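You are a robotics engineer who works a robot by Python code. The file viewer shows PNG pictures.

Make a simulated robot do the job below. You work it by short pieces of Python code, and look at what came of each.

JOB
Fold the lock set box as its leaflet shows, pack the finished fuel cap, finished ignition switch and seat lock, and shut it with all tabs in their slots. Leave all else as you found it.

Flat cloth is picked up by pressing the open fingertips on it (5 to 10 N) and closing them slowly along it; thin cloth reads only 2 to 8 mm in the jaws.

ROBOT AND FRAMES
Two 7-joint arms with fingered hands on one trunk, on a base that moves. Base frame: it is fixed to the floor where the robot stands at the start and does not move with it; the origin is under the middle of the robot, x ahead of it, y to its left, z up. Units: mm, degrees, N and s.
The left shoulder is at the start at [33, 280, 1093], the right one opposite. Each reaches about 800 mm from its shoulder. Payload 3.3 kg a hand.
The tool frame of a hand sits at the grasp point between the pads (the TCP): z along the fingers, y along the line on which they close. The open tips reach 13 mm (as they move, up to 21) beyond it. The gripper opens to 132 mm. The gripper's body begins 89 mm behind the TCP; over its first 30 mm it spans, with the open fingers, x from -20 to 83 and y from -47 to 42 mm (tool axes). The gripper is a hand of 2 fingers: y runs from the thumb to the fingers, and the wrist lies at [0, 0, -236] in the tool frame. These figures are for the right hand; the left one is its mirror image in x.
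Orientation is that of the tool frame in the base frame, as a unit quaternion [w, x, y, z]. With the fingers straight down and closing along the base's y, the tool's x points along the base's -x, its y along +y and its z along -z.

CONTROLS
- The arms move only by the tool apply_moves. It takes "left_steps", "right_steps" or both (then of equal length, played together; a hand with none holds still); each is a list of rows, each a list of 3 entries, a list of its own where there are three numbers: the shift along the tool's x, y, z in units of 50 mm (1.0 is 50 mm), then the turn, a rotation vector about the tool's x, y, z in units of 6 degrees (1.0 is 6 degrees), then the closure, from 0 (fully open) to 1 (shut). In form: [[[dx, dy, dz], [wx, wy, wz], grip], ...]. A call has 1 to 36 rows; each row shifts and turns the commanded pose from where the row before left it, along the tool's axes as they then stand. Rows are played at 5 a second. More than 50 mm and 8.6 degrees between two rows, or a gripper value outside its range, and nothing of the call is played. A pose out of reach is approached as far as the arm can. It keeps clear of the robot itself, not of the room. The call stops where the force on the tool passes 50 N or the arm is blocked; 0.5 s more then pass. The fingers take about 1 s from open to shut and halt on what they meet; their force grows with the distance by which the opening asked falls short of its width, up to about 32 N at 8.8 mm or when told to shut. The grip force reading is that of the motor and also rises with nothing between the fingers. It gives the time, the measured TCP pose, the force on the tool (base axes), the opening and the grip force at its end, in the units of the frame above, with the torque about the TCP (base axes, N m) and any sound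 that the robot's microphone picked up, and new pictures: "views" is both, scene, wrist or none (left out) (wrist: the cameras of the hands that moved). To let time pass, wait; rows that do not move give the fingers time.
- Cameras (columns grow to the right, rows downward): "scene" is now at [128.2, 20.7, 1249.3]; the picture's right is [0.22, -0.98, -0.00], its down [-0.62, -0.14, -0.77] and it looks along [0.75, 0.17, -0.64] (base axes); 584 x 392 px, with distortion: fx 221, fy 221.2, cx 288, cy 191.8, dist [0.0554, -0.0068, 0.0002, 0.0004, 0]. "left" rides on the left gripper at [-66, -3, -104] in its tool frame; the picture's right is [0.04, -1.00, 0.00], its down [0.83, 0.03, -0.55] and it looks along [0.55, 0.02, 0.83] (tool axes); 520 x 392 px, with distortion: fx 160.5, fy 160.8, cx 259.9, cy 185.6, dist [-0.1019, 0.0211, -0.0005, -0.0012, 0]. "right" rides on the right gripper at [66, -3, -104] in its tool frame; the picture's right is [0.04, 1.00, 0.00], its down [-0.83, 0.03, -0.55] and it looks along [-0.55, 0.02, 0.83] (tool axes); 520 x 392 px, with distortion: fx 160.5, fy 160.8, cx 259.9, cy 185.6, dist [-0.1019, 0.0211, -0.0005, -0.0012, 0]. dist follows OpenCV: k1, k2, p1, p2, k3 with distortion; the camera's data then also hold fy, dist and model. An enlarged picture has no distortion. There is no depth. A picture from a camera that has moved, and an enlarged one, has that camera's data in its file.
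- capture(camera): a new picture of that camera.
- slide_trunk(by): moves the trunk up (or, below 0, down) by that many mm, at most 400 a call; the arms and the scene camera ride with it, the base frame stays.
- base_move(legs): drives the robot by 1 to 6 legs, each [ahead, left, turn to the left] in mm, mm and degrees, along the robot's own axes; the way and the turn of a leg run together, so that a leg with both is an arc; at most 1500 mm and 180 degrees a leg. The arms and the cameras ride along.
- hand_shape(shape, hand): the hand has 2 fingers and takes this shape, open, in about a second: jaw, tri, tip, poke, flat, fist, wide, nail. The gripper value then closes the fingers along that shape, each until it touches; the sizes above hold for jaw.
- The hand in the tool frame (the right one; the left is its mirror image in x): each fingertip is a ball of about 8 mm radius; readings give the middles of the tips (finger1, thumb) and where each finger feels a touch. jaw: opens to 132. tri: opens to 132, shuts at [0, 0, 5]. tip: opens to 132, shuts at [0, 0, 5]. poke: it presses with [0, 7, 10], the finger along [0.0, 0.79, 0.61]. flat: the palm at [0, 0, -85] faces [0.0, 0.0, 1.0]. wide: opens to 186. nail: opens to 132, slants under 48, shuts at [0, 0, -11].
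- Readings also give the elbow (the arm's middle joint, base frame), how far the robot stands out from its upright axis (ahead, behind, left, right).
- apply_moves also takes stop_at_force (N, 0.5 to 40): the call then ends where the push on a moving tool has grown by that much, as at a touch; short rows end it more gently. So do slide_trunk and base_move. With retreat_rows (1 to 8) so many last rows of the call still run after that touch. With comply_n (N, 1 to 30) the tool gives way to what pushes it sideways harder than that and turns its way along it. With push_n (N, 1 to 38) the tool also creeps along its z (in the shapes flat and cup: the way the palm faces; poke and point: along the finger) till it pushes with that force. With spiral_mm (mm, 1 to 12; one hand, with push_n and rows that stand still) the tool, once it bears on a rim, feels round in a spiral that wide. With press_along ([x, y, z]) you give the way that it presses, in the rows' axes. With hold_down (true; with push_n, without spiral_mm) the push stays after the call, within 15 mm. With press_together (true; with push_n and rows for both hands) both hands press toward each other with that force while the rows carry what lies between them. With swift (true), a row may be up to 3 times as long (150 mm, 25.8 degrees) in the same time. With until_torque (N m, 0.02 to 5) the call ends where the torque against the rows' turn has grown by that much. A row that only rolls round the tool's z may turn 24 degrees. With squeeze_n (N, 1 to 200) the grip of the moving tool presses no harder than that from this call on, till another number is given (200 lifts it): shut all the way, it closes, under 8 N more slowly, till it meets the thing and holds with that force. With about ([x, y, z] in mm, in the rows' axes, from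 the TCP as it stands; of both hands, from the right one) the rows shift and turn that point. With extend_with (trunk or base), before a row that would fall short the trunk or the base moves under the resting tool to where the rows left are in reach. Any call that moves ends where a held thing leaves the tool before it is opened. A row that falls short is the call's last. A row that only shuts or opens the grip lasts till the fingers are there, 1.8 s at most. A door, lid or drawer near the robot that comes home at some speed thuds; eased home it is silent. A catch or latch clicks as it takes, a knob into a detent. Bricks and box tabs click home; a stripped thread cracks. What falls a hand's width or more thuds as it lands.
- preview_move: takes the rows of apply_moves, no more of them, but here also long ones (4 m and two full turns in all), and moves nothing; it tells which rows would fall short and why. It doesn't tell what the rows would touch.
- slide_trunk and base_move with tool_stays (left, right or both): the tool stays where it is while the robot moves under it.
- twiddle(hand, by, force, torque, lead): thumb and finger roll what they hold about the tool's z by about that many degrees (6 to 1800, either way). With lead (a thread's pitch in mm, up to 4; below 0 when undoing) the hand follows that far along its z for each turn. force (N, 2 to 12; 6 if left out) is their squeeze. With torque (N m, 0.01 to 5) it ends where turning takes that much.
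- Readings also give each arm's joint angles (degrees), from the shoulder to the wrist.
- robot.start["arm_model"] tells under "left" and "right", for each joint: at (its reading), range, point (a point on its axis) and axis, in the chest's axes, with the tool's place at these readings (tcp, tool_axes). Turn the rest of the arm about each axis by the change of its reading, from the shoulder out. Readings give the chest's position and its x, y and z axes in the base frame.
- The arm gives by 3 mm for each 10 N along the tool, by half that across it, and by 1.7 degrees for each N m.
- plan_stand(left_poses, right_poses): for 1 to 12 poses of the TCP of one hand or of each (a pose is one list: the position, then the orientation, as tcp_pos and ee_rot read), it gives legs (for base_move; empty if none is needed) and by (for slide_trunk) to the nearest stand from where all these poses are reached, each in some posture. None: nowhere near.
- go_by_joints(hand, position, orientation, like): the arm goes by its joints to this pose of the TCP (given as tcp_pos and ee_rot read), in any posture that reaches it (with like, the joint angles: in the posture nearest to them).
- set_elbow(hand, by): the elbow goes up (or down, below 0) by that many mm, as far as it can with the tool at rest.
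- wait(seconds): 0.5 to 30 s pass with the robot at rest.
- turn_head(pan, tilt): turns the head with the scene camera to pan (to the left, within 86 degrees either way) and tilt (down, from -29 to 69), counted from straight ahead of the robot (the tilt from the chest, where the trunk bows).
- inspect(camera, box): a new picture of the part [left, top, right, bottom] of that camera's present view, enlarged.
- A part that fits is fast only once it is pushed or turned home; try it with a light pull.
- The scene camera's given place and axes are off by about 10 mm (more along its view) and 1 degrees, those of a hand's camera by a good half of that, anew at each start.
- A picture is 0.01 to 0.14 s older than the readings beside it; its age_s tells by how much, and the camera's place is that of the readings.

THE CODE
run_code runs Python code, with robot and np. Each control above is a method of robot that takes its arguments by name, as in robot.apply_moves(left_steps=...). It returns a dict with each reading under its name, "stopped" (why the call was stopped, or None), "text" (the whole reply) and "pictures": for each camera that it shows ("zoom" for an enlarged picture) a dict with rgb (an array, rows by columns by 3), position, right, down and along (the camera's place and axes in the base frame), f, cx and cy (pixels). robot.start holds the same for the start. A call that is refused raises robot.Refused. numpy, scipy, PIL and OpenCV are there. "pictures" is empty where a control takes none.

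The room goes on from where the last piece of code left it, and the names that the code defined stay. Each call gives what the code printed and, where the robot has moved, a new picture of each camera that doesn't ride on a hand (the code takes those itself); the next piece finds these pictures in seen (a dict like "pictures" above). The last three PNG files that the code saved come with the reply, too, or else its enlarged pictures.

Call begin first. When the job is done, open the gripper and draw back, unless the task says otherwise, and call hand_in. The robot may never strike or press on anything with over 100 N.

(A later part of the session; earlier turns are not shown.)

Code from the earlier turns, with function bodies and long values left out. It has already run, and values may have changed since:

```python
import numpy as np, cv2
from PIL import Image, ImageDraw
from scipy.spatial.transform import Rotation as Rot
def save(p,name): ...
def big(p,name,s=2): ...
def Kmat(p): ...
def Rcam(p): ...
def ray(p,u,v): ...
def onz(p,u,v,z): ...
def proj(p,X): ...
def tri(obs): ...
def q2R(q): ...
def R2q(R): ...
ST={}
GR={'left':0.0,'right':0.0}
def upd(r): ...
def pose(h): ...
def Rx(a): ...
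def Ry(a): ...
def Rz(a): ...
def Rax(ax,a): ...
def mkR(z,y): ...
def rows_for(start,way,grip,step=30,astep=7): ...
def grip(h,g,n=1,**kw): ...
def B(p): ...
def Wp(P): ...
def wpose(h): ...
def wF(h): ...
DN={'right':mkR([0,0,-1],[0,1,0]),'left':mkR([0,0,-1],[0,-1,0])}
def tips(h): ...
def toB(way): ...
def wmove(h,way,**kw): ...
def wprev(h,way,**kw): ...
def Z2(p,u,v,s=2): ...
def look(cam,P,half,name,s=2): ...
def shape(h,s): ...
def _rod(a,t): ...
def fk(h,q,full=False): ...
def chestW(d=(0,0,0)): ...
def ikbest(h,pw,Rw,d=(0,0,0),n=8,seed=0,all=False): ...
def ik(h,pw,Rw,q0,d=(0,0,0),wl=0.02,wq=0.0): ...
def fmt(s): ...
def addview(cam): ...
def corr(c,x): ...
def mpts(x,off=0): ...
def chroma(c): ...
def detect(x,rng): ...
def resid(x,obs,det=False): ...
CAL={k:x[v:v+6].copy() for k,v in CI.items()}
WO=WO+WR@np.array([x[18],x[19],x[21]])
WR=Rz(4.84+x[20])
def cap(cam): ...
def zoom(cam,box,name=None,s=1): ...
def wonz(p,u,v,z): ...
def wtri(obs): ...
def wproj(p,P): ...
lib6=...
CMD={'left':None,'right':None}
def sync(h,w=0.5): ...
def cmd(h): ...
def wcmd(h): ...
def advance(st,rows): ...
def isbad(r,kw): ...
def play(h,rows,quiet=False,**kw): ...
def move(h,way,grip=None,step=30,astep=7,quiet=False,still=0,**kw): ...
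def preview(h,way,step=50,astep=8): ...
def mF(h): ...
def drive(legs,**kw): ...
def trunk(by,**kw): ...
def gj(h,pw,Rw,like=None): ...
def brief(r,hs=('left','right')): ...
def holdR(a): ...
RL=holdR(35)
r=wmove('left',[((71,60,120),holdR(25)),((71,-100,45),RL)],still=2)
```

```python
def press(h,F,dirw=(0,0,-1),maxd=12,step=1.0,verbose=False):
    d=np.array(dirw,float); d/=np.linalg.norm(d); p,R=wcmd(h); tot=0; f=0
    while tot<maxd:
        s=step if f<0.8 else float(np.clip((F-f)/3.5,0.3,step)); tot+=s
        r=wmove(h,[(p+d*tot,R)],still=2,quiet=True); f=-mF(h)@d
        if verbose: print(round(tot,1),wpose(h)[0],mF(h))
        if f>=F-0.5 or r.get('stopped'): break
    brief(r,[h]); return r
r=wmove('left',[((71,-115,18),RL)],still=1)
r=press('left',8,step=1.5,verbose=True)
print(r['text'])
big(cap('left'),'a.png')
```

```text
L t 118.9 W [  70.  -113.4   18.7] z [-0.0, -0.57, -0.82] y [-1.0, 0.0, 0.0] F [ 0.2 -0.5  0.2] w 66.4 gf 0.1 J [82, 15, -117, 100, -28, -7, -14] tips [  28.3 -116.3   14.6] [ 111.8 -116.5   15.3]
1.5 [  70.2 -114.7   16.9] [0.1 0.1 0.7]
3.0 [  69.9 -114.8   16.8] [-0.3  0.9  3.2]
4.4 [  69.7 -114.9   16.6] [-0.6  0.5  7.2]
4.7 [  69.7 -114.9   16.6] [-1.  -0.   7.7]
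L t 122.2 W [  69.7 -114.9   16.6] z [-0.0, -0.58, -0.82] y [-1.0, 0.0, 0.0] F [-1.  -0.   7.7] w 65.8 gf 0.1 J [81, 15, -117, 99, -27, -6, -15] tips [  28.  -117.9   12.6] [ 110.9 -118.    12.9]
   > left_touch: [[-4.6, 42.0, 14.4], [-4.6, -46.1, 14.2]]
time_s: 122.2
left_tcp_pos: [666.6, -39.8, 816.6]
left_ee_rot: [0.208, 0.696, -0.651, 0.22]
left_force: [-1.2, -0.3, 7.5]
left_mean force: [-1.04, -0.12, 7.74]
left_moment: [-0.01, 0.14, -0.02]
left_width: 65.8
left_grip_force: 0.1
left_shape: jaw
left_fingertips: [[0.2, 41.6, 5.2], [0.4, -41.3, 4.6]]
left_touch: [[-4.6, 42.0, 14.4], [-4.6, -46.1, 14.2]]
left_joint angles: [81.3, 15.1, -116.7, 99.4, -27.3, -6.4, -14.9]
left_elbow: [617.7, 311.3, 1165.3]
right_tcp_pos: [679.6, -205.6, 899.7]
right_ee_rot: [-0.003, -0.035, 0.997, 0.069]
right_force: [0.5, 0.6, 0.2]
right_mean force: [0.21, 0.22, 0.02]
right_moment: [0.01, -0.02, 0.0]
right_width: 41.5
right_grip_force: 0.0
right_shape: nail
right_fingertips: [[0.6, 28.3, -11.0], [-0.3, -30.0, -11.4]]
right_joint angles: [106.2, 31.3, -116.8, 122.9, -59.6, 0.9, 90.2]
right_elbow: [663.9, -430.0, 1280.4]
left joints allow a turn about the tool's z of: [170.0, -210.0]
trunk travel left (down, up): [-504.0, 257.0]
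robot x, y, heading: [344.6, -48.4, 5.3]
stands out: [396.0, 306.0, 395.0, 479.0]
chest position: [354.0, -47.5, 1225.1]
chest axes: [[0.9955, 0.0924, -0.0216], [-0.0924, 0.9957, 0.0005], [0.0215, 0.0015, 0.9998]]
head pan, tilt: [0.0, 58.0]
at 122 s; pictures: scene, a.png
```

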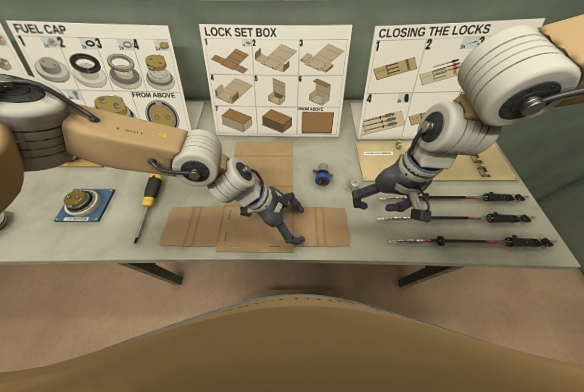

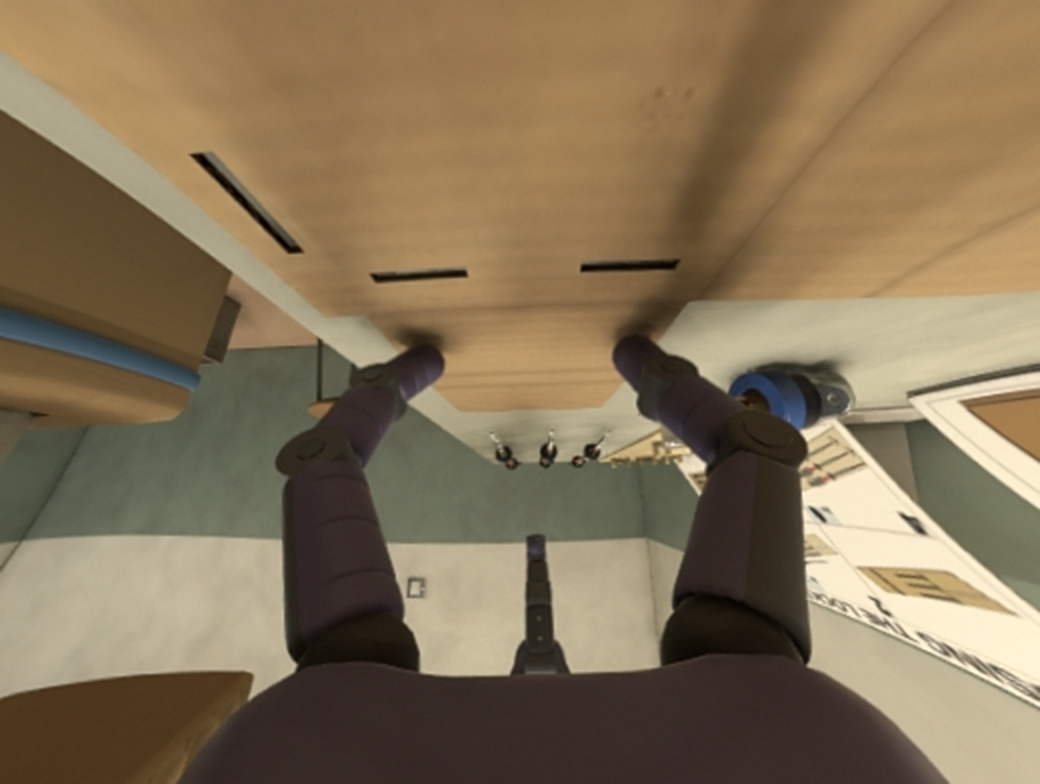

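```python
RR=Rx(8)@DN['right']
r=wmove('right',[((71,-228,30),RR),((71,-228,7),RR)],still=2,step=20)
r=press('right',2.5,step=1.0,verbose=True)
look('scene',(71,-245,0),50,'a.png')
c=zoom('right',[190,130,330,235],'b.png',2)
```

```text
R t 124.7 W [  70.9 -227.7    7.4] z [-0.0, 0.14, -0.99] y [0.0, 0.99, 0.14] F [0.2 0.1 0. ] w 41.5 gf 0.1 J [91, 18, -120, 109, -53, -9, 88] tips [  70.4 -201.2   22.1] [  71.2 -259.    14.6]
   > left_touch: [[-4.6, 42.5, 14.0], [-5.4, -45.7, 13.2]]
1.0 [  70.2 -226.4    5.8] [-0.1 -0.3 -0.1]
2.0 [  70.1 -226.6    5.3] [0.1 0.1 0. ]
3.0 [  71.  -226.1    3.8] [-0.  -0.2  0.1]
4.0 [  70.2 -229.1    3.8] [ 0.  -0.   0.5]
5.0 [  71.3 -228.5    2.1] [-0.4 -0.  -0.3]
6.0 [  70.2 -227.5    1.1] [-0.3 -0.   0.1]
7.0 [  70.6 -226.8    1.2] [0.1 0.  0.7]
8.0 [  70.6 -227.1    0.9] [-0.1 -0.8  3. ]
R t 131.6 W [  70.6 -227.1    0.9] z [-0.0, 0.13, -0.99] y [0.0, 0.99, 0.13] F [-0.1 -0.8  3. ] w 42.0 gf 0.0 J [90, 18, -121, 108, -53, -10, 87] tips [  70.  -200.5   15.5] [  70.3 -257.2    9. ]
   > left_touch: [[-5.1, 41.7, 14.2], [-5.0, -45.5, 13.0]]
   > right_touch: [-, [0.4, -30.9, -3.1]]
at 132 s; pictures: scene, a.png, b.png
```

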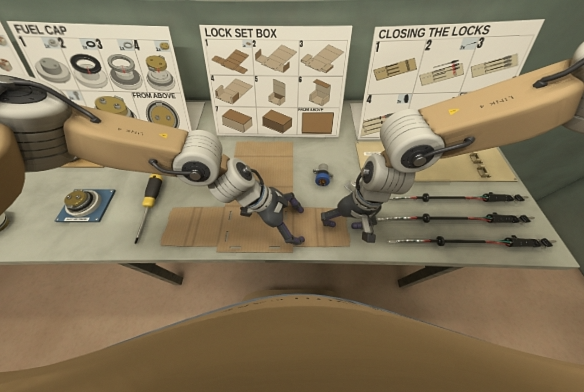

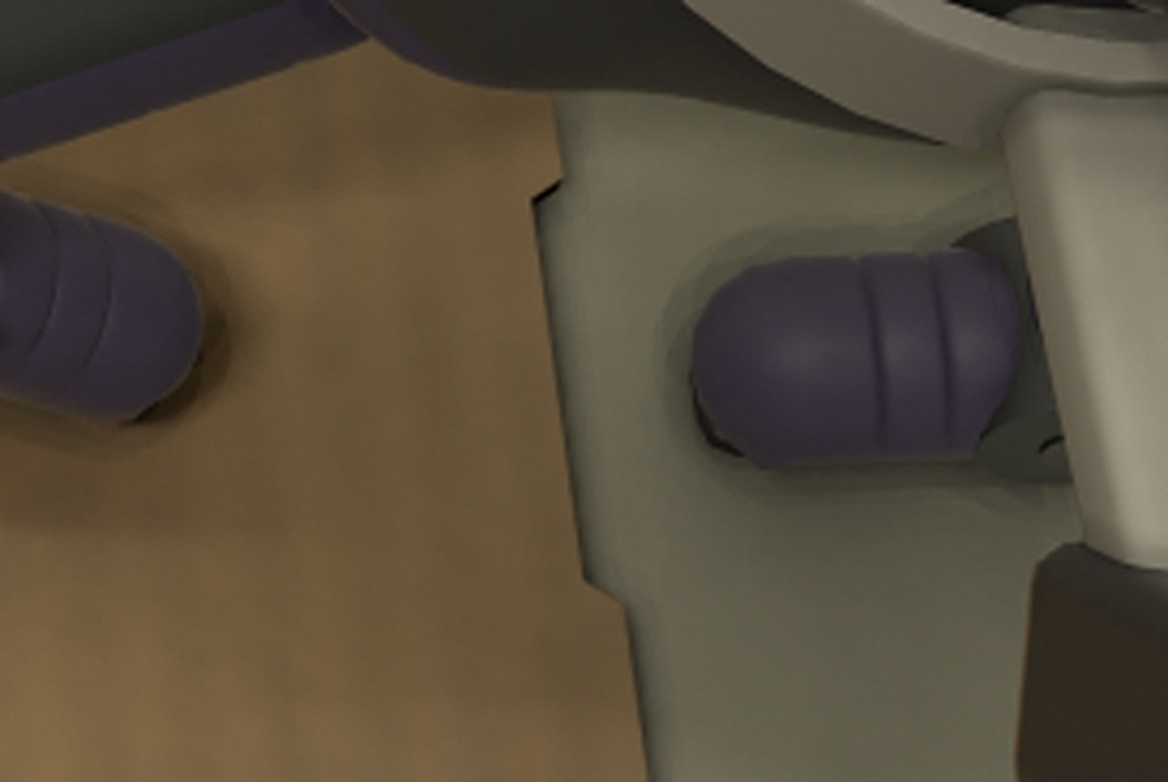

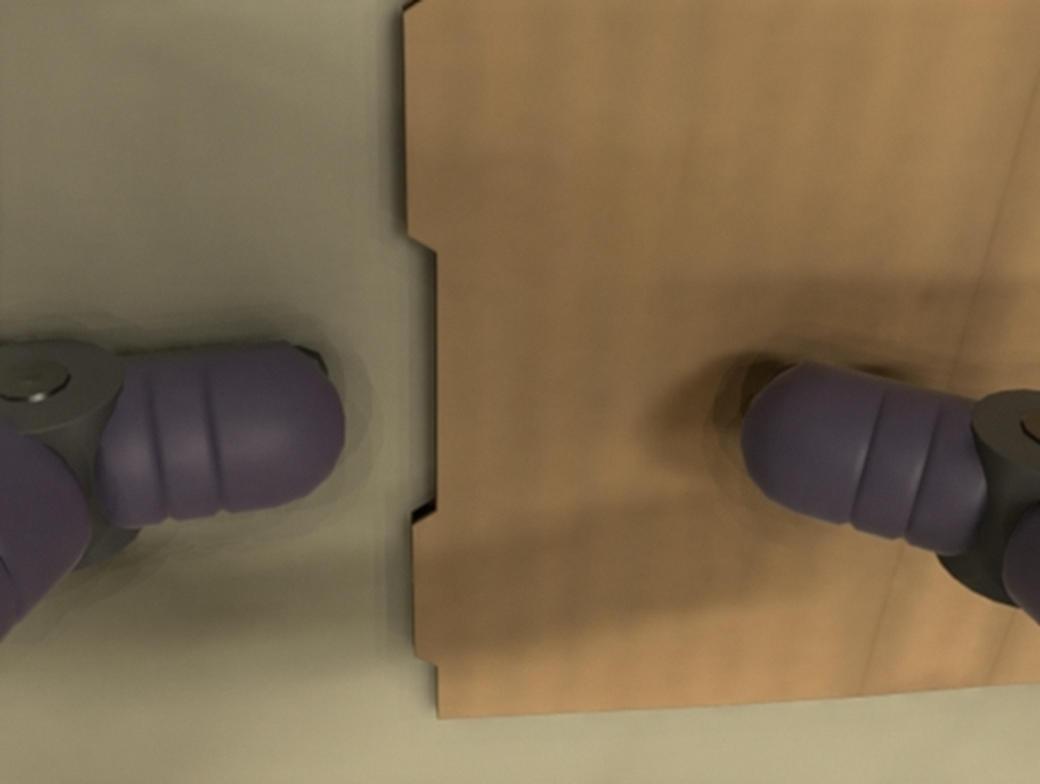

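```python
p,R=wcmd('right'); print(p)
def tch(r,h):
    for l in r['text'].split('\n'):
        if l.startswith(h+'_touch'): return l
    return ''
for dy in [4,6,8,10,12,14,16]:
    r=wmove('right',[(p+[0,dy,0],R)],still=2,quiet=True); print(dy,wpose('right')[0],tips('right')[1],mF('right'),mF('left'),tch(r,'right'))
    if abs(mF('right')[1])>5: break
c=zoom('right',[190,130,330,235],'b.png',2)
look('scene',(71,-235,0),50,'a.png')
big(cap('left'),'c.png')
```

```text
[  71. -228.   -1.]
4 [  71.3 -222.8    0.9] [  70.4 -254.1    7.7] [ 0.6 -1.5  3.9] [-0.2  1.6  8. ] right_touch: [-, [0.0, -30.8, -2.5]]
6 [  71.  -221.8    0. ] [  70.2 -253.1    6.8] [-0.2 -1.3  4. ] [-0.1  1.   7.9] right_touch: [-, [-1.0, -31.2, -2.6]]
8 [  72.2 -221.4    0.2] [  71.4 -252.7    7.1] [-0.  -1.6  4.9] [-0.9  1.5  7.5] right_touch: [-, [0.1, -30.9, -3.2]]
10 [  70.6 -217.     0.1] [  70.9 -247.7    7.2] [ 0.3 -1.9  4.5] [-0.6  1.5  8. ] right_touch: [-, [-0.5, -30.1, -2.9]]
12 [  71.3 -216.1    1.1] [  71.7 -246.8    8.2] [-0.4 -1.7  4.4] [-0.2  1.   7.2] right_touch: [-, [0.0, -30.1, -3.4]]
14 [  71.4 -214.1    1. ] [  70.7 -245.8    8. ] [-0.3 -2.5  5. ] [-0.1  2.2  8.8] right_touch: [-, [-0.5, -31.7, -2.4]]
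16 [  71.4 -213.8    1.1] [  70.7 -245.5    8.1] [-0.1 -4.2  6.5] [-0.1  1.8  8.3] right_touch: [-, [-0.4, -29.9, -3.3]]
at 137 s; pictures: scene, b.png, a.png, c.png
```

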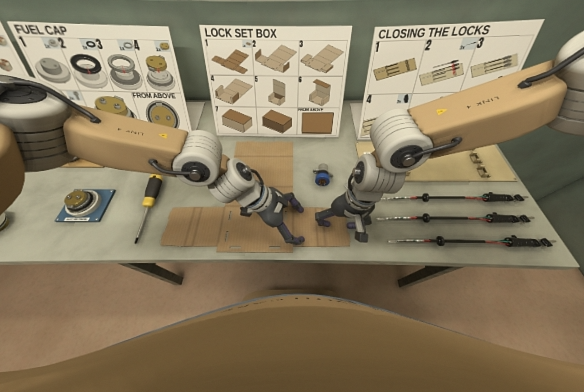

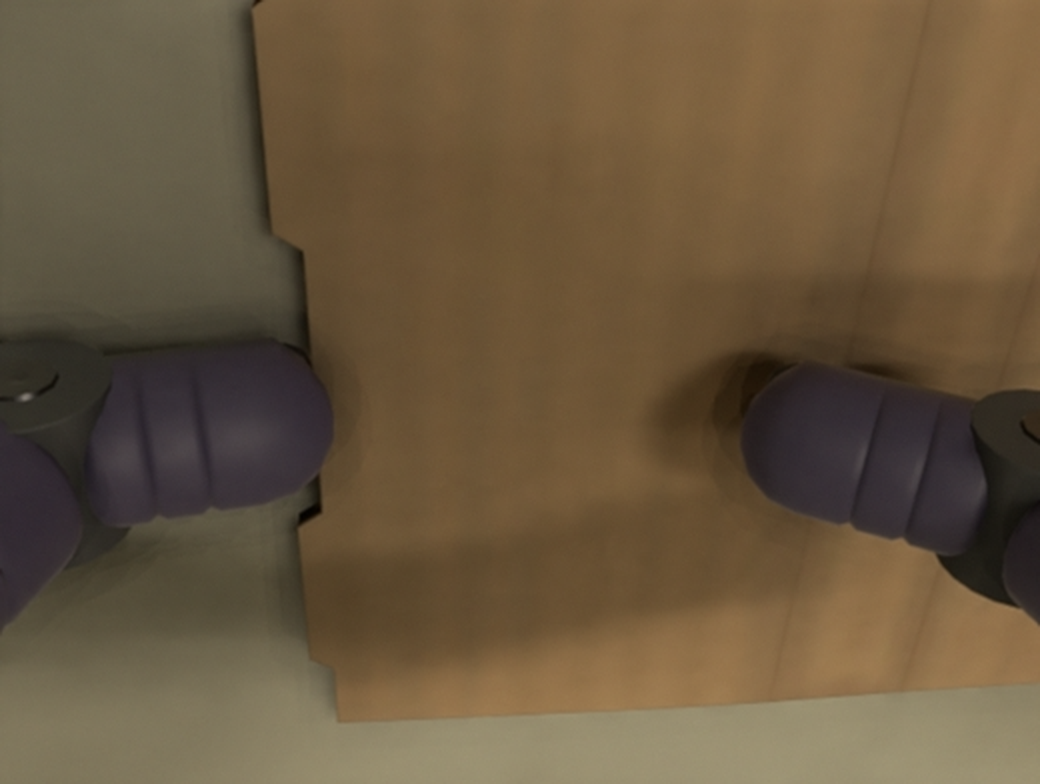

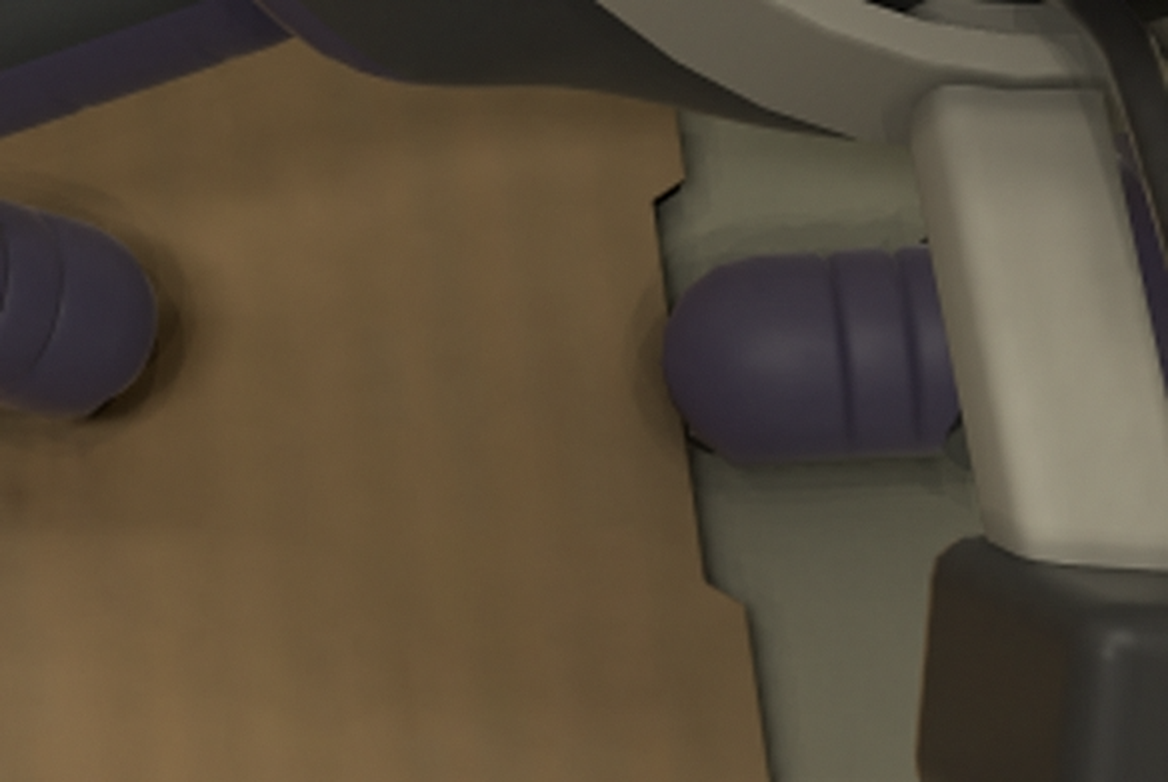

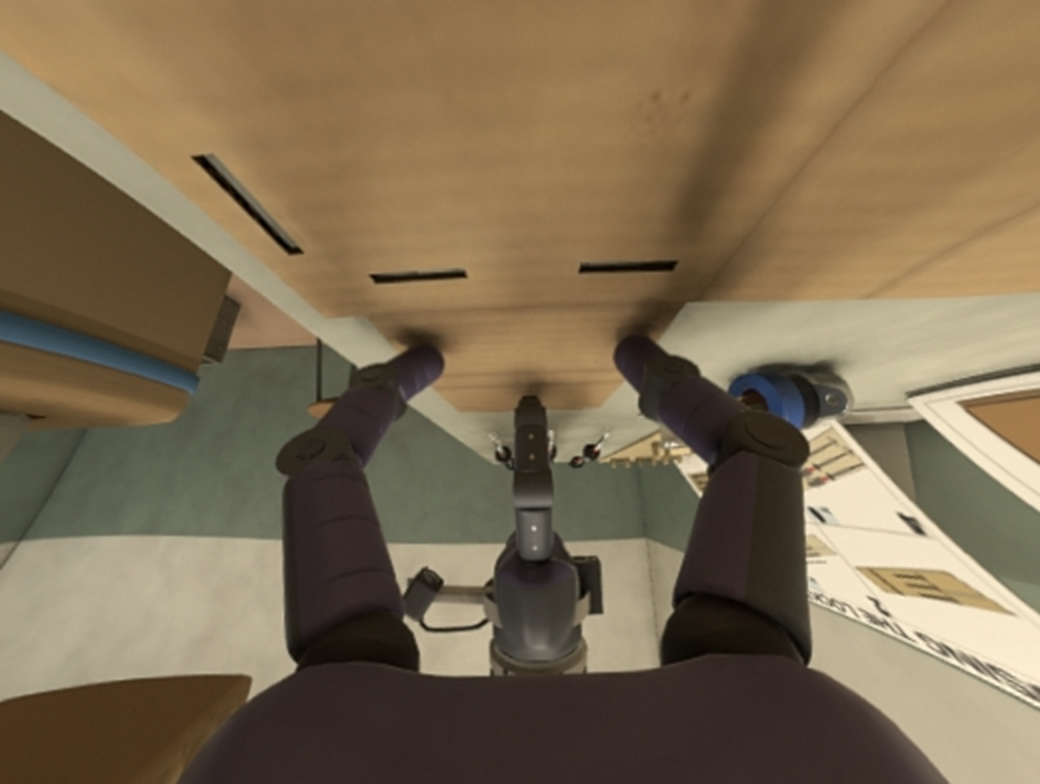

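```python
for dy,dz in [(18,0),(18,2),(18,4),(18,6),(18.5,9)]:
    r=wmove('right',[(p+[0,dy,dz],R)],still=2,quiet=True); print(dy,dz,wpose('right')[0],tips('right')[1],mF('right'),mF('left'),tch(r,'right'))
    if abs(mF('right')[1])>9: break
c=zoom('right',[190,130,330,235],'b.png',2)
look('scene',(71,-215,0),90,'a.png')
```

```text
18 0 [  70.8 -213.2    0.5] [  70.1 -244.8    7.7] [-0.8 -7.7  9.1] [0.4 2.3 7.9] right_touch: [-, [-0.8, -29.3, -2.8]]
18 2 [  70.8 -212.7    1. ] [  70.1 -244.3    8. ] [-0.3 -8.2  3.9] [-0.3  3.1  8.6] right_touch: [-, [-0.1, -27.1, -2.9]]
18 4 [  72.  -212.9    3.8] [  71.5 -242.4   10.9] [ 1.  -5.2  0.1] [0.2 3.3 7.7] right_touch: [-, [1.6, -22.9, -2.9]]
18 6 [  71.  -210.5    5.4] [  71.  -240.3   12.5] [ 0.6 -4.4  0. ] [-0.2  3.4  8.8] right_touch: [-, [1.3, -22.9, -2.4]]
18.5 9 [  71.4 -209.6    9. ] [  71.1 -241.2   16.9] [-0.6 -3.3 -0.3] [-0.   3.2  8.5] right_touch: [-, [0.6, -25.0, -2.1]]
at 141 s; pictures: scene, b.png, a.png
```

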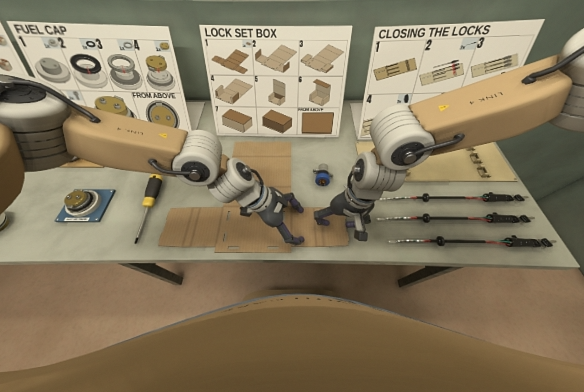

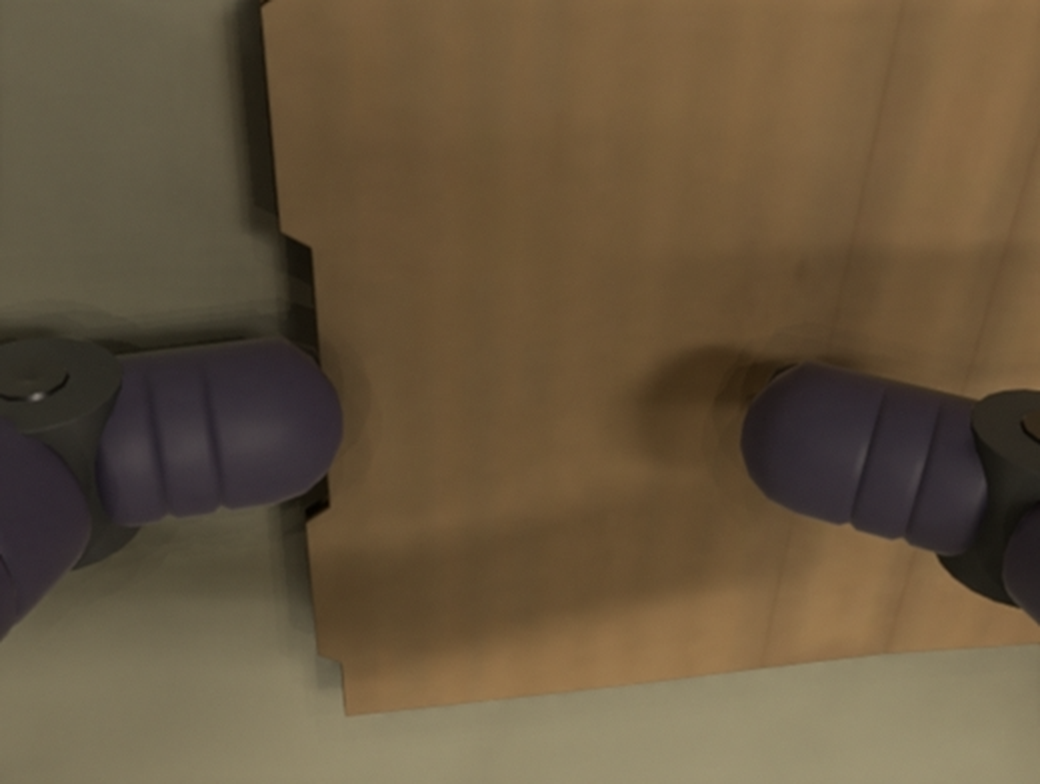

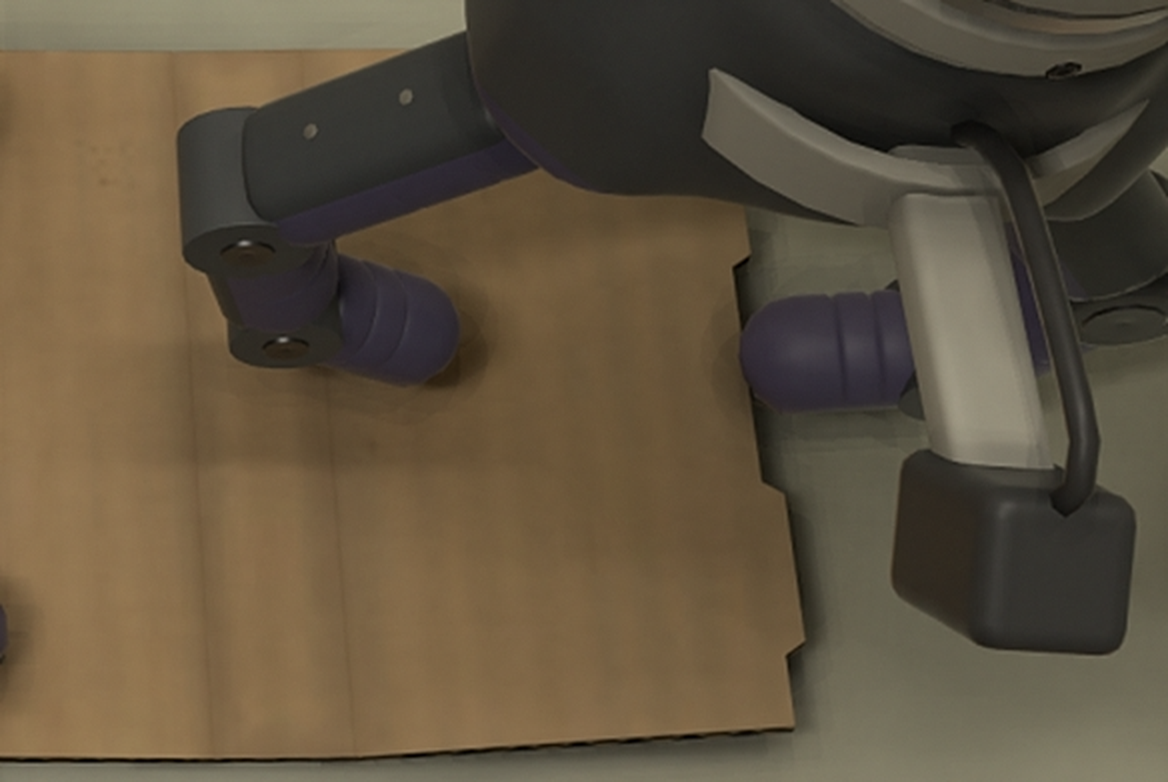

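```python
def contact(h,r=None):
    p,R=wpose(h); return p+R@np.array([0,-24.,-2.5])
H=np.array([71,-156,1.5])
for i in range(10):
    c=contact('right'); u=c-H; u[0]=0; rad=np.linalg.norm(u); u/=rad; t=np.array([0,u[2],-u[1]])
    fr=mF('right')@u; p,R=wcmd('right')
    r=wmove('right',[(p+t*5-u*(0.3+np.clip((3.5-fr)*0.3,-0.7,1.0)),R)],still=2,quiet=True,step=2.5)
    F=mF('right'); print(i,contact('right'),round(rad,1),'ang',round(np.degrees(np.arctan2(u[2],-u[1])),1),'Fr',round(F@u,1),'Ft',round(F@t,2),mF('left'),tch(r,'right'))
    if F@u<0.7: break
look('scene',(71,-200,10),110,'a.png'); big(cap('right'),'b.png')
```

```text
0 [  71.3 -233.5   12. ] 78.0 ang 5.0 Fr 4.0 Ft 0.08 [-0.8  2.8  8. ] right_touch: [-, [1.0, -24.8, -2.0]]
1 [  70.1 -233.2   16.5] 78.2 ang 7.7 Fr 3.3 Ft -0.43 [-0.5  2.9  8.8] right_touch: [-, [0.0, -24.6, -2.0]]
2 [  70.2 -230.3   22.6] 78.7 ang 11.0 Fr 3.9 Ft -0.64 [-0.   2.9  8.4] right_touch: [-, [1.9, -24.7, -1.9]]
3 [  69.5 -229.6   27.2] 77.2 ang 15.9 Fr 4.2 Ft -0.85 [-1.   3.2  8.3] right_touch: [-, [1.1, -25.2, -1.6]]
4 [  69.3 -227.9   31.9] 78.0 ang 19.3 Fr 3.9 Ft -0.65 [-0.5  3.2  8.4] right_touch: [-, [0.5, -25.4, -1.8]]
5 [  69.6 -226.5   35.5] 78.0 ang 22.9 Fr 4.6 Ft -0.8 [-0.6  3.2  8. ] right_touch: [-, [1.3, -25.1, -1.6]]
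6 [  70.  -224.    41.5] 78.2 ang 25.7 Fr 5.1 Ft -0.81 [-0.2  3.2  8.4] right_touch: [-, [0.6, -23.7, -3.0]]
7 [  70.5 -222.2   45. ] 78.9 ang 30.5 Fr 3.1 Ft -0.68 [-0.8  2.7  9.2] right_touch: [-, [1.6, -24.6, -1.8]]
8 [  69.8 -216.6   48.7] 79.3 ang 33.3 Fr -0.0 Ft -0.14 [-0.3  2.   7.9]
at 152 s; pictures: scene, a.png, b.png
```

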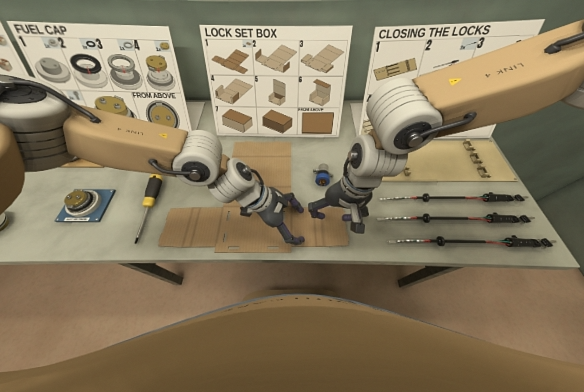

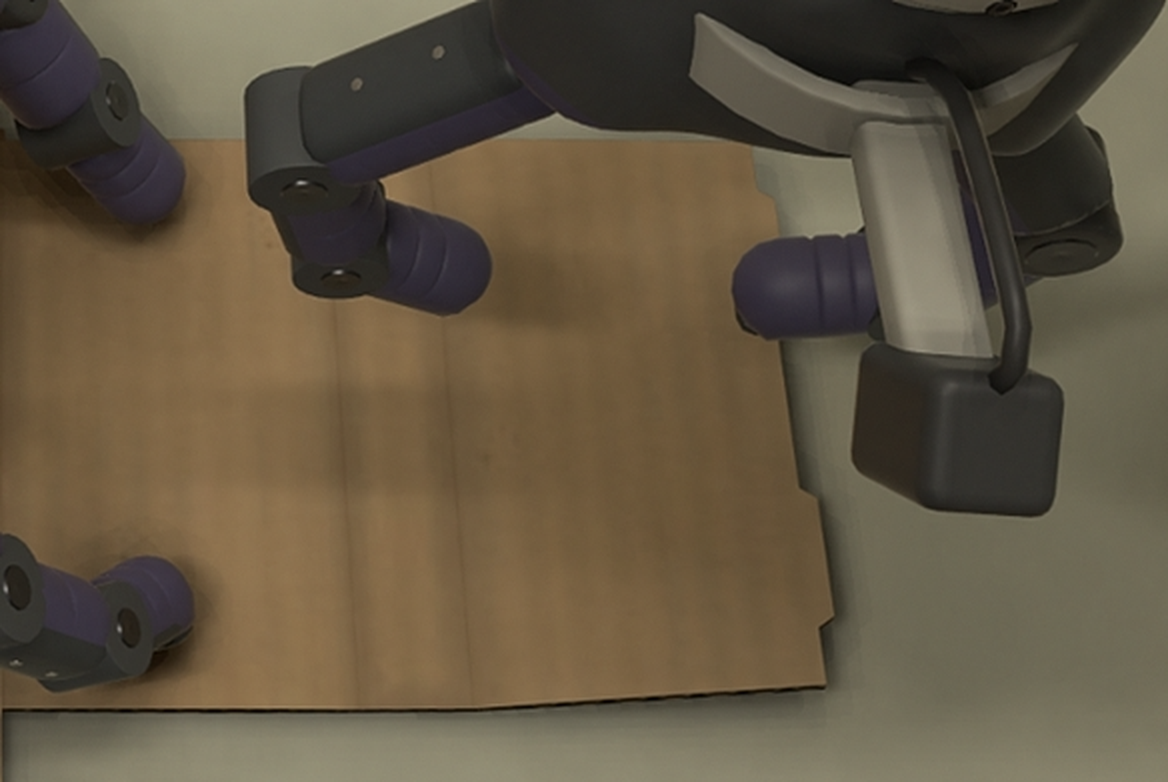

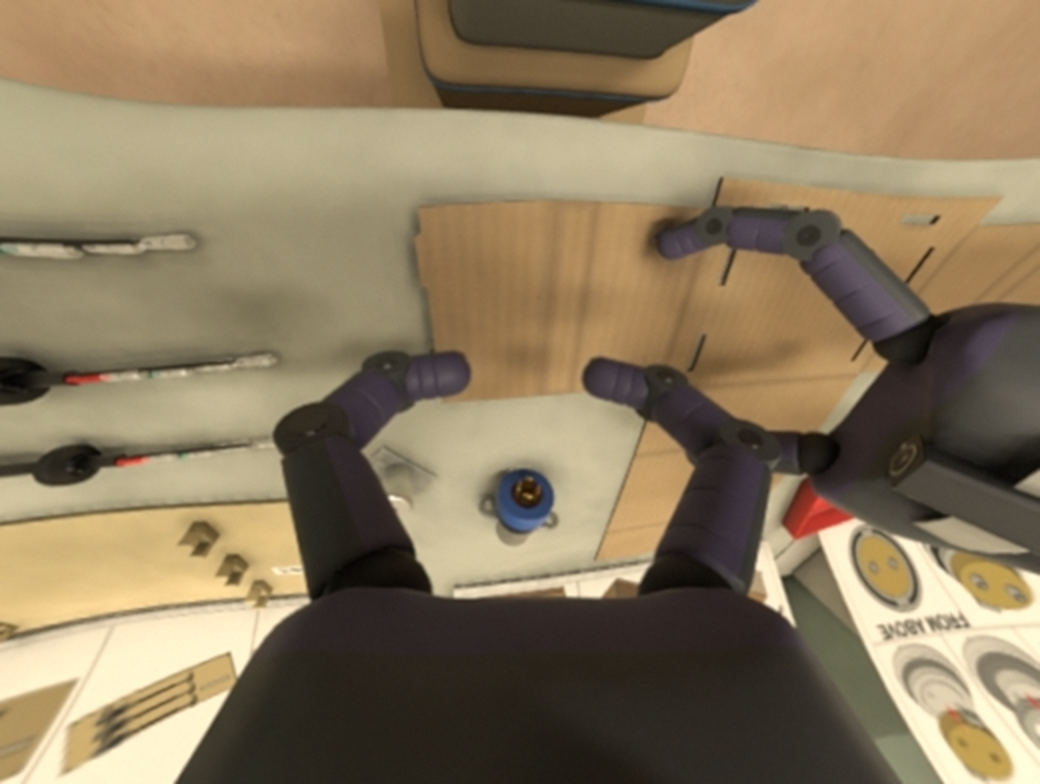

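```python
PIC={}
def zoom(cam,box,name=None,s=1):
    p=corr(robot.inspect(camera=cam,box=[float(b) for b in box])['pictures']['zoom'],CAL[cam])
    if name: big(p,name,s); PIC[name[0]]=p
    return p
def snap(cam,name):
    p=cap(cam); big(p,name,2); PIC[name[0]]=p; return p
def onplane(k,u,v,ax,val):
    o,d=ray(*Z2(PIC[k],u,v)); o=Wp(o); d=WR.T@d; return o+d*(val-o[ax])/d[ax]
# box model: pose (x,y,yaw), hinge angles
BOX=dict(x=0,y=0,yaw=0,R=[0,0,0],L=[0,0,0],B=[0,0,0])
def boxmodel(b=None):
    b=b or BOX; polys={}
    polys['base']=np.array([(0,97,3),(0,-97,3),(130,-97,3),(130,97,3)],float)
    for s,k in ((-1,'R'),(1,'L')):
        p=np.array([97,1.5]);a=0
        for j,(ln,x0,x1,x2,x3) in enumerate([(62.7,14.7,127.3,14.7,127.3),(20,14.7,127.3,14.7,127.3),(61.3,14.7,127.3,17.5,124.5)]):
            a+=np.radians(b[k][j]); q=p+ln*np.array([np.cos(a),np.sin(a)])
            polys[k+str(j)]=np.array([(x0,s*p[0],p[1]),(x1,s*p[0],p[1]),(x3,s*q[0],q[1]),(x2,s*q[0],q[1])]); p=q
        for xa in (27,87): polys[k+'s%d'%xa]=np.array([(xa,s*74.4,3),(xa+28,s*74.4,3),(xa+28,s*79.1,3),(xa,s*79.1,3)])
        polys[k+'f']=np.array([(9.7,s*36,3),(14.4,s*36,3),(14.4,s*64,3),(9.7,s*64,3)])
    p=np.array([130,1.5]);a=0
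    for j,ln in enumerate([67.5,118,64.5]):
        a+=np.radians(b['B'][j]); q=p+ln*np.array([np.cos(a),np.sin(a)])
        polys['B%d'%j]=np.array([(p[0],97,p[1]),(p[0],-97,p[1]),(q[0],-97,q[1]),(q[0],97,q[1])]); p=q
    return {k:v@Rz(b['yaw']).T+[b['x'],b['y'],0] for k,v in polys.items()}
def overlay(k,b=None,name=None):
    p=PIC[k]; im=Image.fromarray(p['rgb']); im=im.resize((im.width*2,im.height*2),Image.LANCZOS); d=ImageDraw.Draw(im)
    for n,P in boxmodel(b).items():
        pts=np.concatenate([np.linspace(P[i],P[(i+1)%4],12) for i in range(4)])
        Xb=pts@WR.T+WO; dv=Xb-p['position']; ok=(dv@p['along'])/np.linalg.norm(dv,axis=1)>0.45
        uv=(wproj(p,pts)+0.5)*2-0.5
        for i in range(len(uv)-1):
            if ok[i] and ok[i+1]: d.line([tuple(uv[i]),tuple(uv[i+1])],fill=(0,255,255))
    im.save(name or k+'.png')
r=wmove('right',[((71,-225,75),RR)])
look('scene',(60,-170,10),110,'a.png'); overlay('a')
look('right',(20,-190,5),75,'b.png')
look('left',(70,-200,5),80,'c.png')
```

```text
R t 153.0 W [  71.1 -223.2   77.1] z [0.0, 0.14, -0.99] y [-0.0, 0.99, 0.14] F [0.2 0.5 0. ] w 41.5 gf 0.1 J [100, 20, -114, 116, -59, -3, 95] tips [  70.5 -196.7   91.9] [  71.2 -254.7   84.3]
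   > left_touch: [[-4.1, 41.7, 13.8], [-4.8, -46.1, 14.6]]
at 153 s; pictures: scene, a.png, b.png, c.png
```

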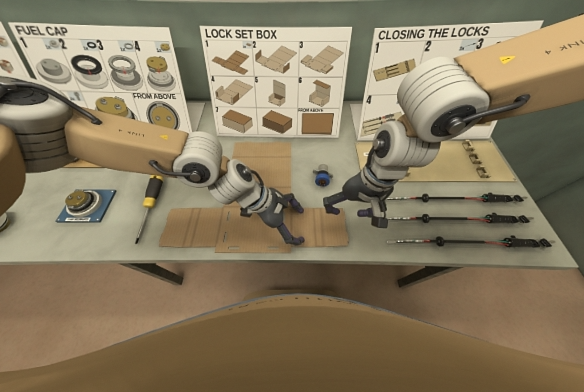

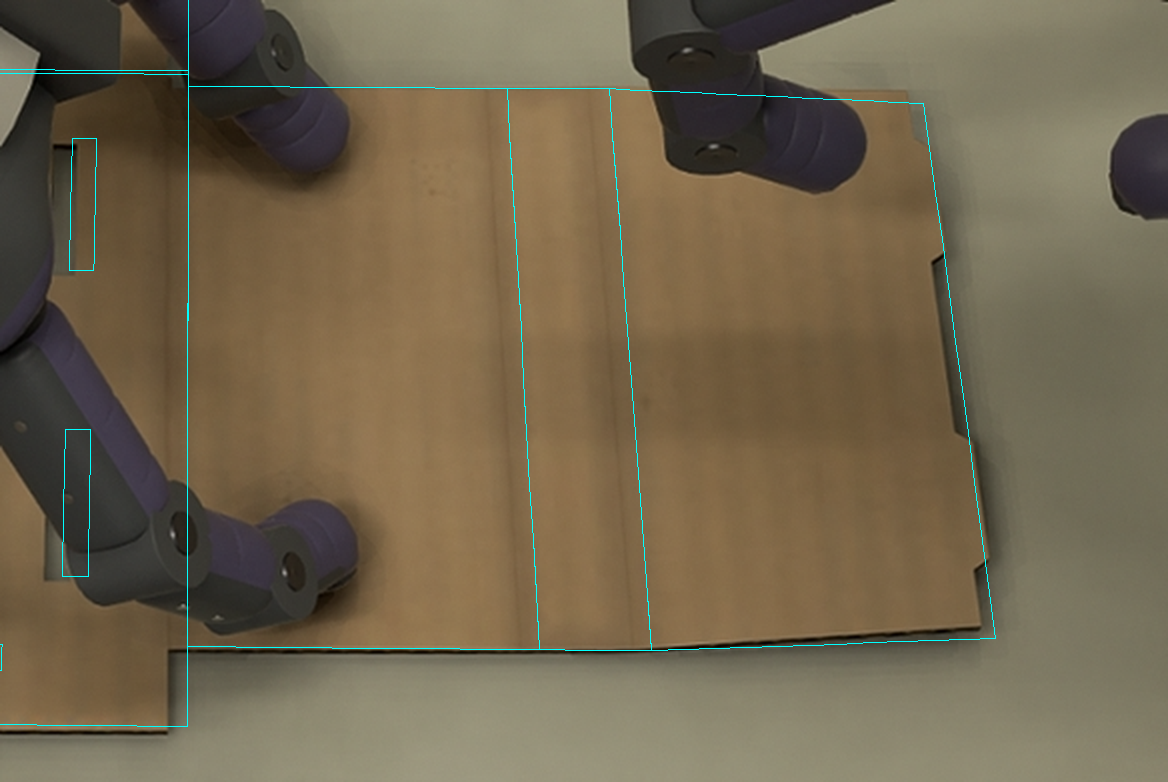

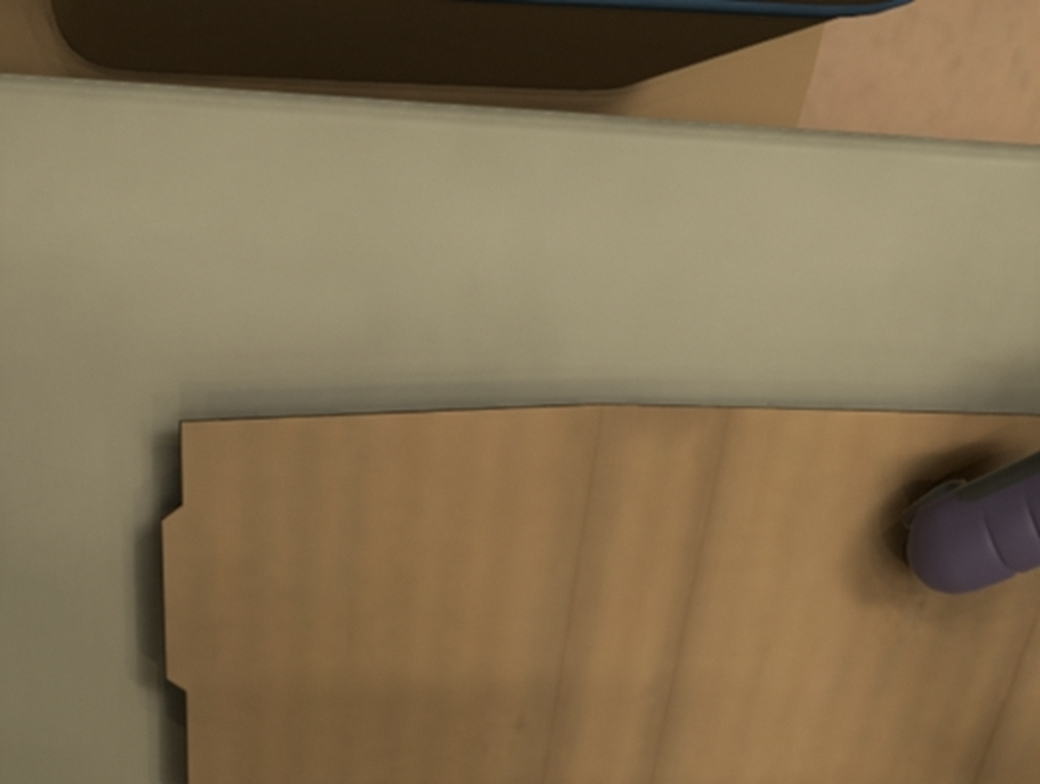

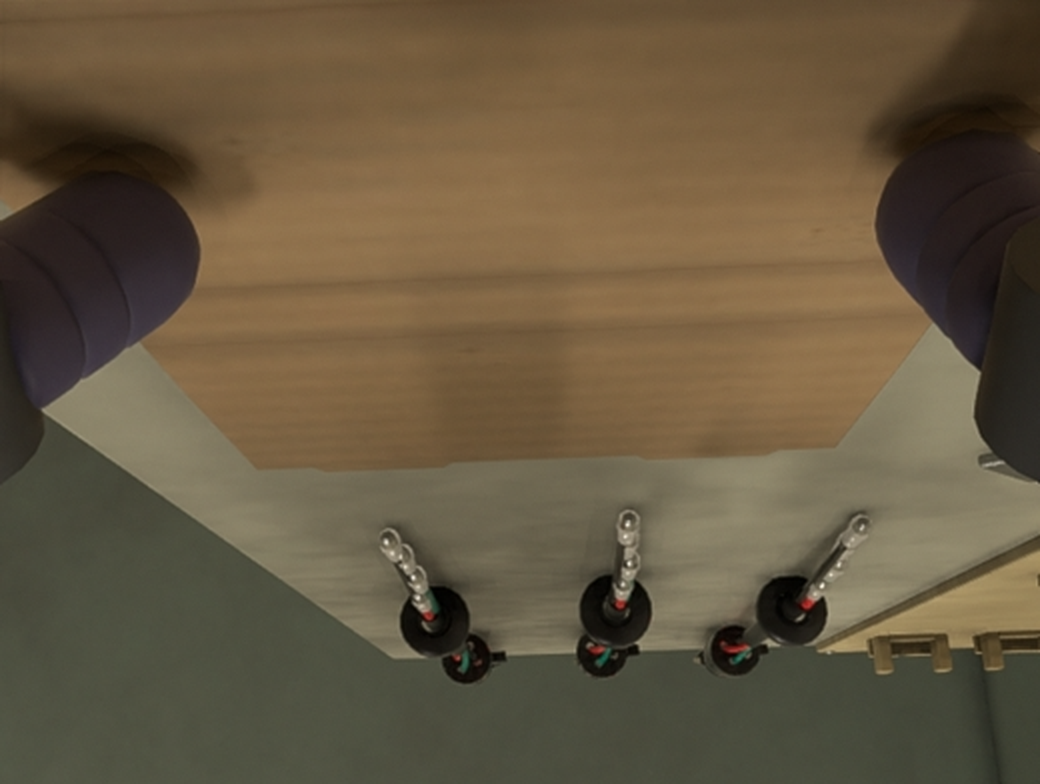

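```python
BOX.update(x=-0.5,y=3.7)
RR=Rx(22)@DN['right']
r=wmove('right',[((71,-265,70),RR)])
r=shape('right','poke')
RL=holdR(43)
p,R=wcmd('left')
r=wmove('left',[(p+[0,0,15],R),((71,-157.5,30),RL),((71,-157.5,18.5),RL)],still=2,step=15)
r=press('left',12,step=1.5)
look('scene',(60,-170,10),110,'a.png'); overlay('a')
```

```text
R t 153.9 W [  70.3 -264.8   70.6] z [0.0, 0.37, -0.93] y [-0.0, 0.93, 0.37] F [ 0.2 -0.2  0.2] w 41.5 gf 0.0 J [95, 43, -116, 121, -47, -4, 74] tips [  69.6 -242.6   91.4] [  70.3 -297.1   70. ]
   > left_touch: [[-5.4, 42.0, 14.0], [-4.9, -45.7, 13.5]]
L t 157.1 W [  70.2 -157.2   20.1] z [-0.0, -0.68, -0.74] y [-1.0, 0.0, 0.0] F [ 0.3 -0.1 -0.7] w 66.5 gf 0.0 J [76, 13, -115, 94, -21, -5, -20] tips [  28.6 -160.8   16.5] [ 112.3 -160.6   16.3]
L t 162.1 W [  69.2 -158.6   16.4] z [-0.01, -0.69, -0.73] y [-1.0, 0.0, 0.01] F [-0.7  1.4 12.4] w 66.0 gf 0.1 J [75, 13, -115, 93, -20, -4, -21] tips [  27.6 -162.2   13. ] [ 111.3 -162.    12.6]
   > left_touch: [[-5.6, 41.4, 14.3], [-4.8, -45.9, 12.5]]
at 162 s; pictures: scene, a.png
```

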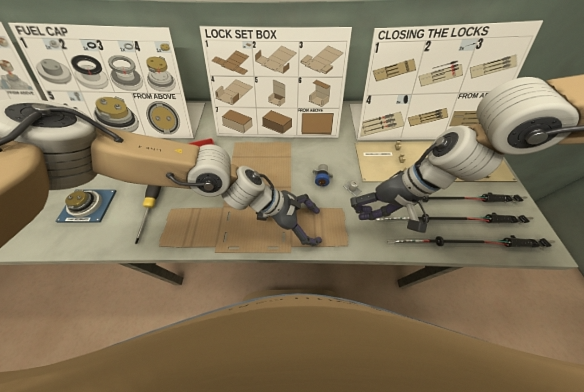

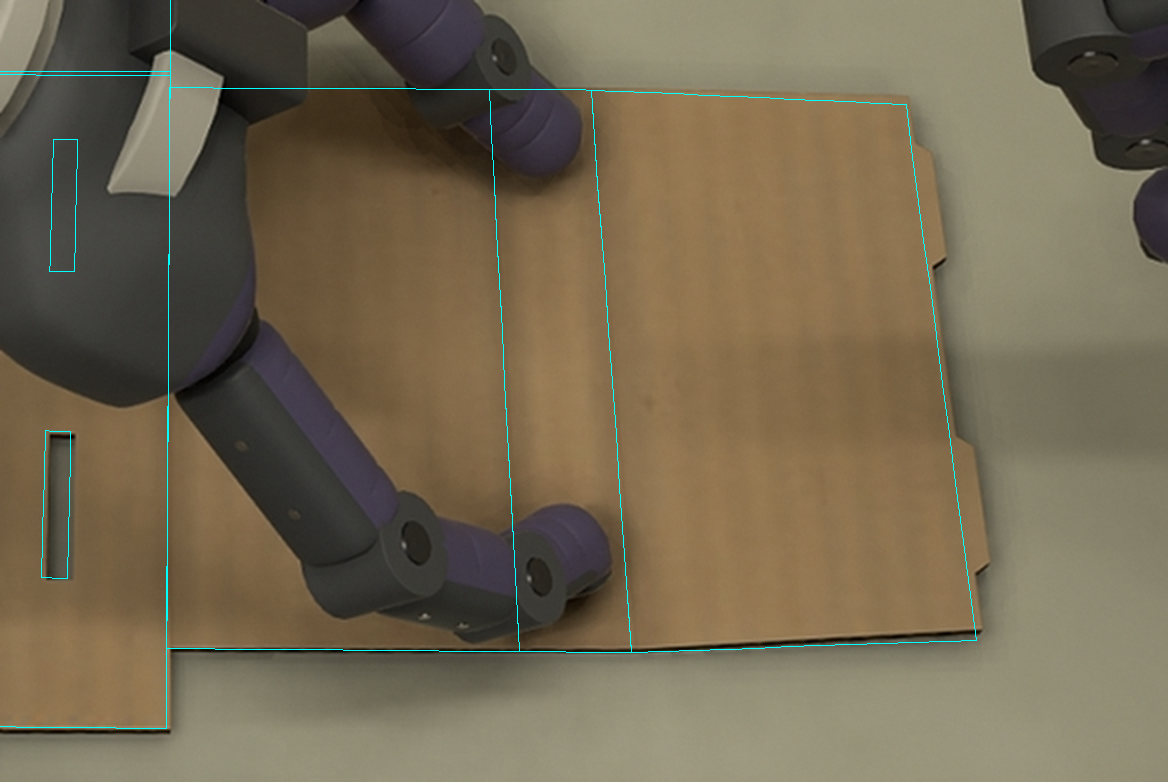

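```python
TB=np.array([0,1.1,4.4])
def tb(P,R): return (np.array(P,float)-R@TB,R)
def thumb(h): return tips(h)[1]
r=wmove('right',[tb((71,-256,40),RR),tb((71,-256,12),RR)],still=2,step=15)
r=press('right',1.5,step=1.0)
p,R=wcmd('right'); print(p)
for dy in np.arange(6,22,1.5):
    r=wmove('right',[(p+[0,dy,0],R)],still=2,quiet=True); print(dy,thumb('right'),mF('right'),mF('left'),tch(r,'right'))
    if abs(mF('right')[1])>4.5: break
look('right',(71,-238,5),35,'b.png')
```

```text
R t 163.4 W [  70.3 -258.6   14.5] z [-0.0, 0.37, -0.93] y [-0.0, 0.93, 0.37] F [0.4 0.5 0. ] w 0.0 gf 0.1 J [88, 39, -120, 114, -40, -8, 69] tips [  70.2 -260.5   49.3] [  70.6 -257.3   10. ]
   > left_touch: [[-5.1, 41.5, 14.2], [-5.6, -46.0, 13.6]]
R t 167.7 W [  70.6 -259.4   12.6] z [0.0, 0.37, -0.93] y [-0.0, 0.93, 0.37] F [ 0.  -0.9  2.7] w 0.0 gf 0.1 J [87, 39, -120, 114, -40, -8, 68] tips [  70.5 -261.3   47.4] [  70.1 -257.2    8.8]
   > left_touch: [[-5.0, 41.7, 13.2], [-5.8, -45.9, 12.9]]
   > right_touch: [-, [0.6, -2.8, 12.0]]
[  71.  -258.7   10.7]
6.0 [  71.1 -252.6    7.9] [-0.2 -0.3  1.5] [-0.8  0.8 12.7] right_touch: [-, [0.9, -2.4, 12.1]]
7.5 [  70.3 -250.5    8.8] [ 0.3 -1.2  3.6] [-1.   1.1 12.5] right_touch: [-, [0.3, -2.9, 12.3]]
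9.0 [  69.6 -247.9    8.6] [-0.4 -2.2  4.5] [-0.6  1.1 12.1] right_touch: [-, [0.5, -0.3, 13.0]]
10.5 [  70.5 -247.     9.9] [-0.2 -1.6  4.2] [-1.5  1.  12.8] right_touch: [-, [0.2, -2.9, 12.5]]
12.0 [  71.  -245.9    7.8] [-0.2 -1.6  3.2] [-0.9  1.2 13. ] right_touch: [-, [-0.6, -3.1, 13.7]]
13.5 [  71.8 -243.8    8.8] [-0.4 -1.4  3. ] [-1.2  1.2 13. ] right_touch: [-, [0.2, -1.8, 13.2]]
15.0 [  71.  -241.     7.9] [-0.2 -1.8  3.3] [-1.3  1.1 12.1] right_touch: [-, [0.8, -0.9, 12.8]]
16.5 [  71.2 -242.1    8.1] [-1.8 -2.8  3.8] [-0.6  1.1 13. ] right_touch: [-, [-0.3, -0.1, 11.3]]
18.0 [  71.7 -241.     9. ] [-0.2 -4.7  7. ] [-0.4  1.2 12.5] right_touch: [-, [0.1, -0.7, 12.3]]
at 175 s; pictures: scene, b.png
```

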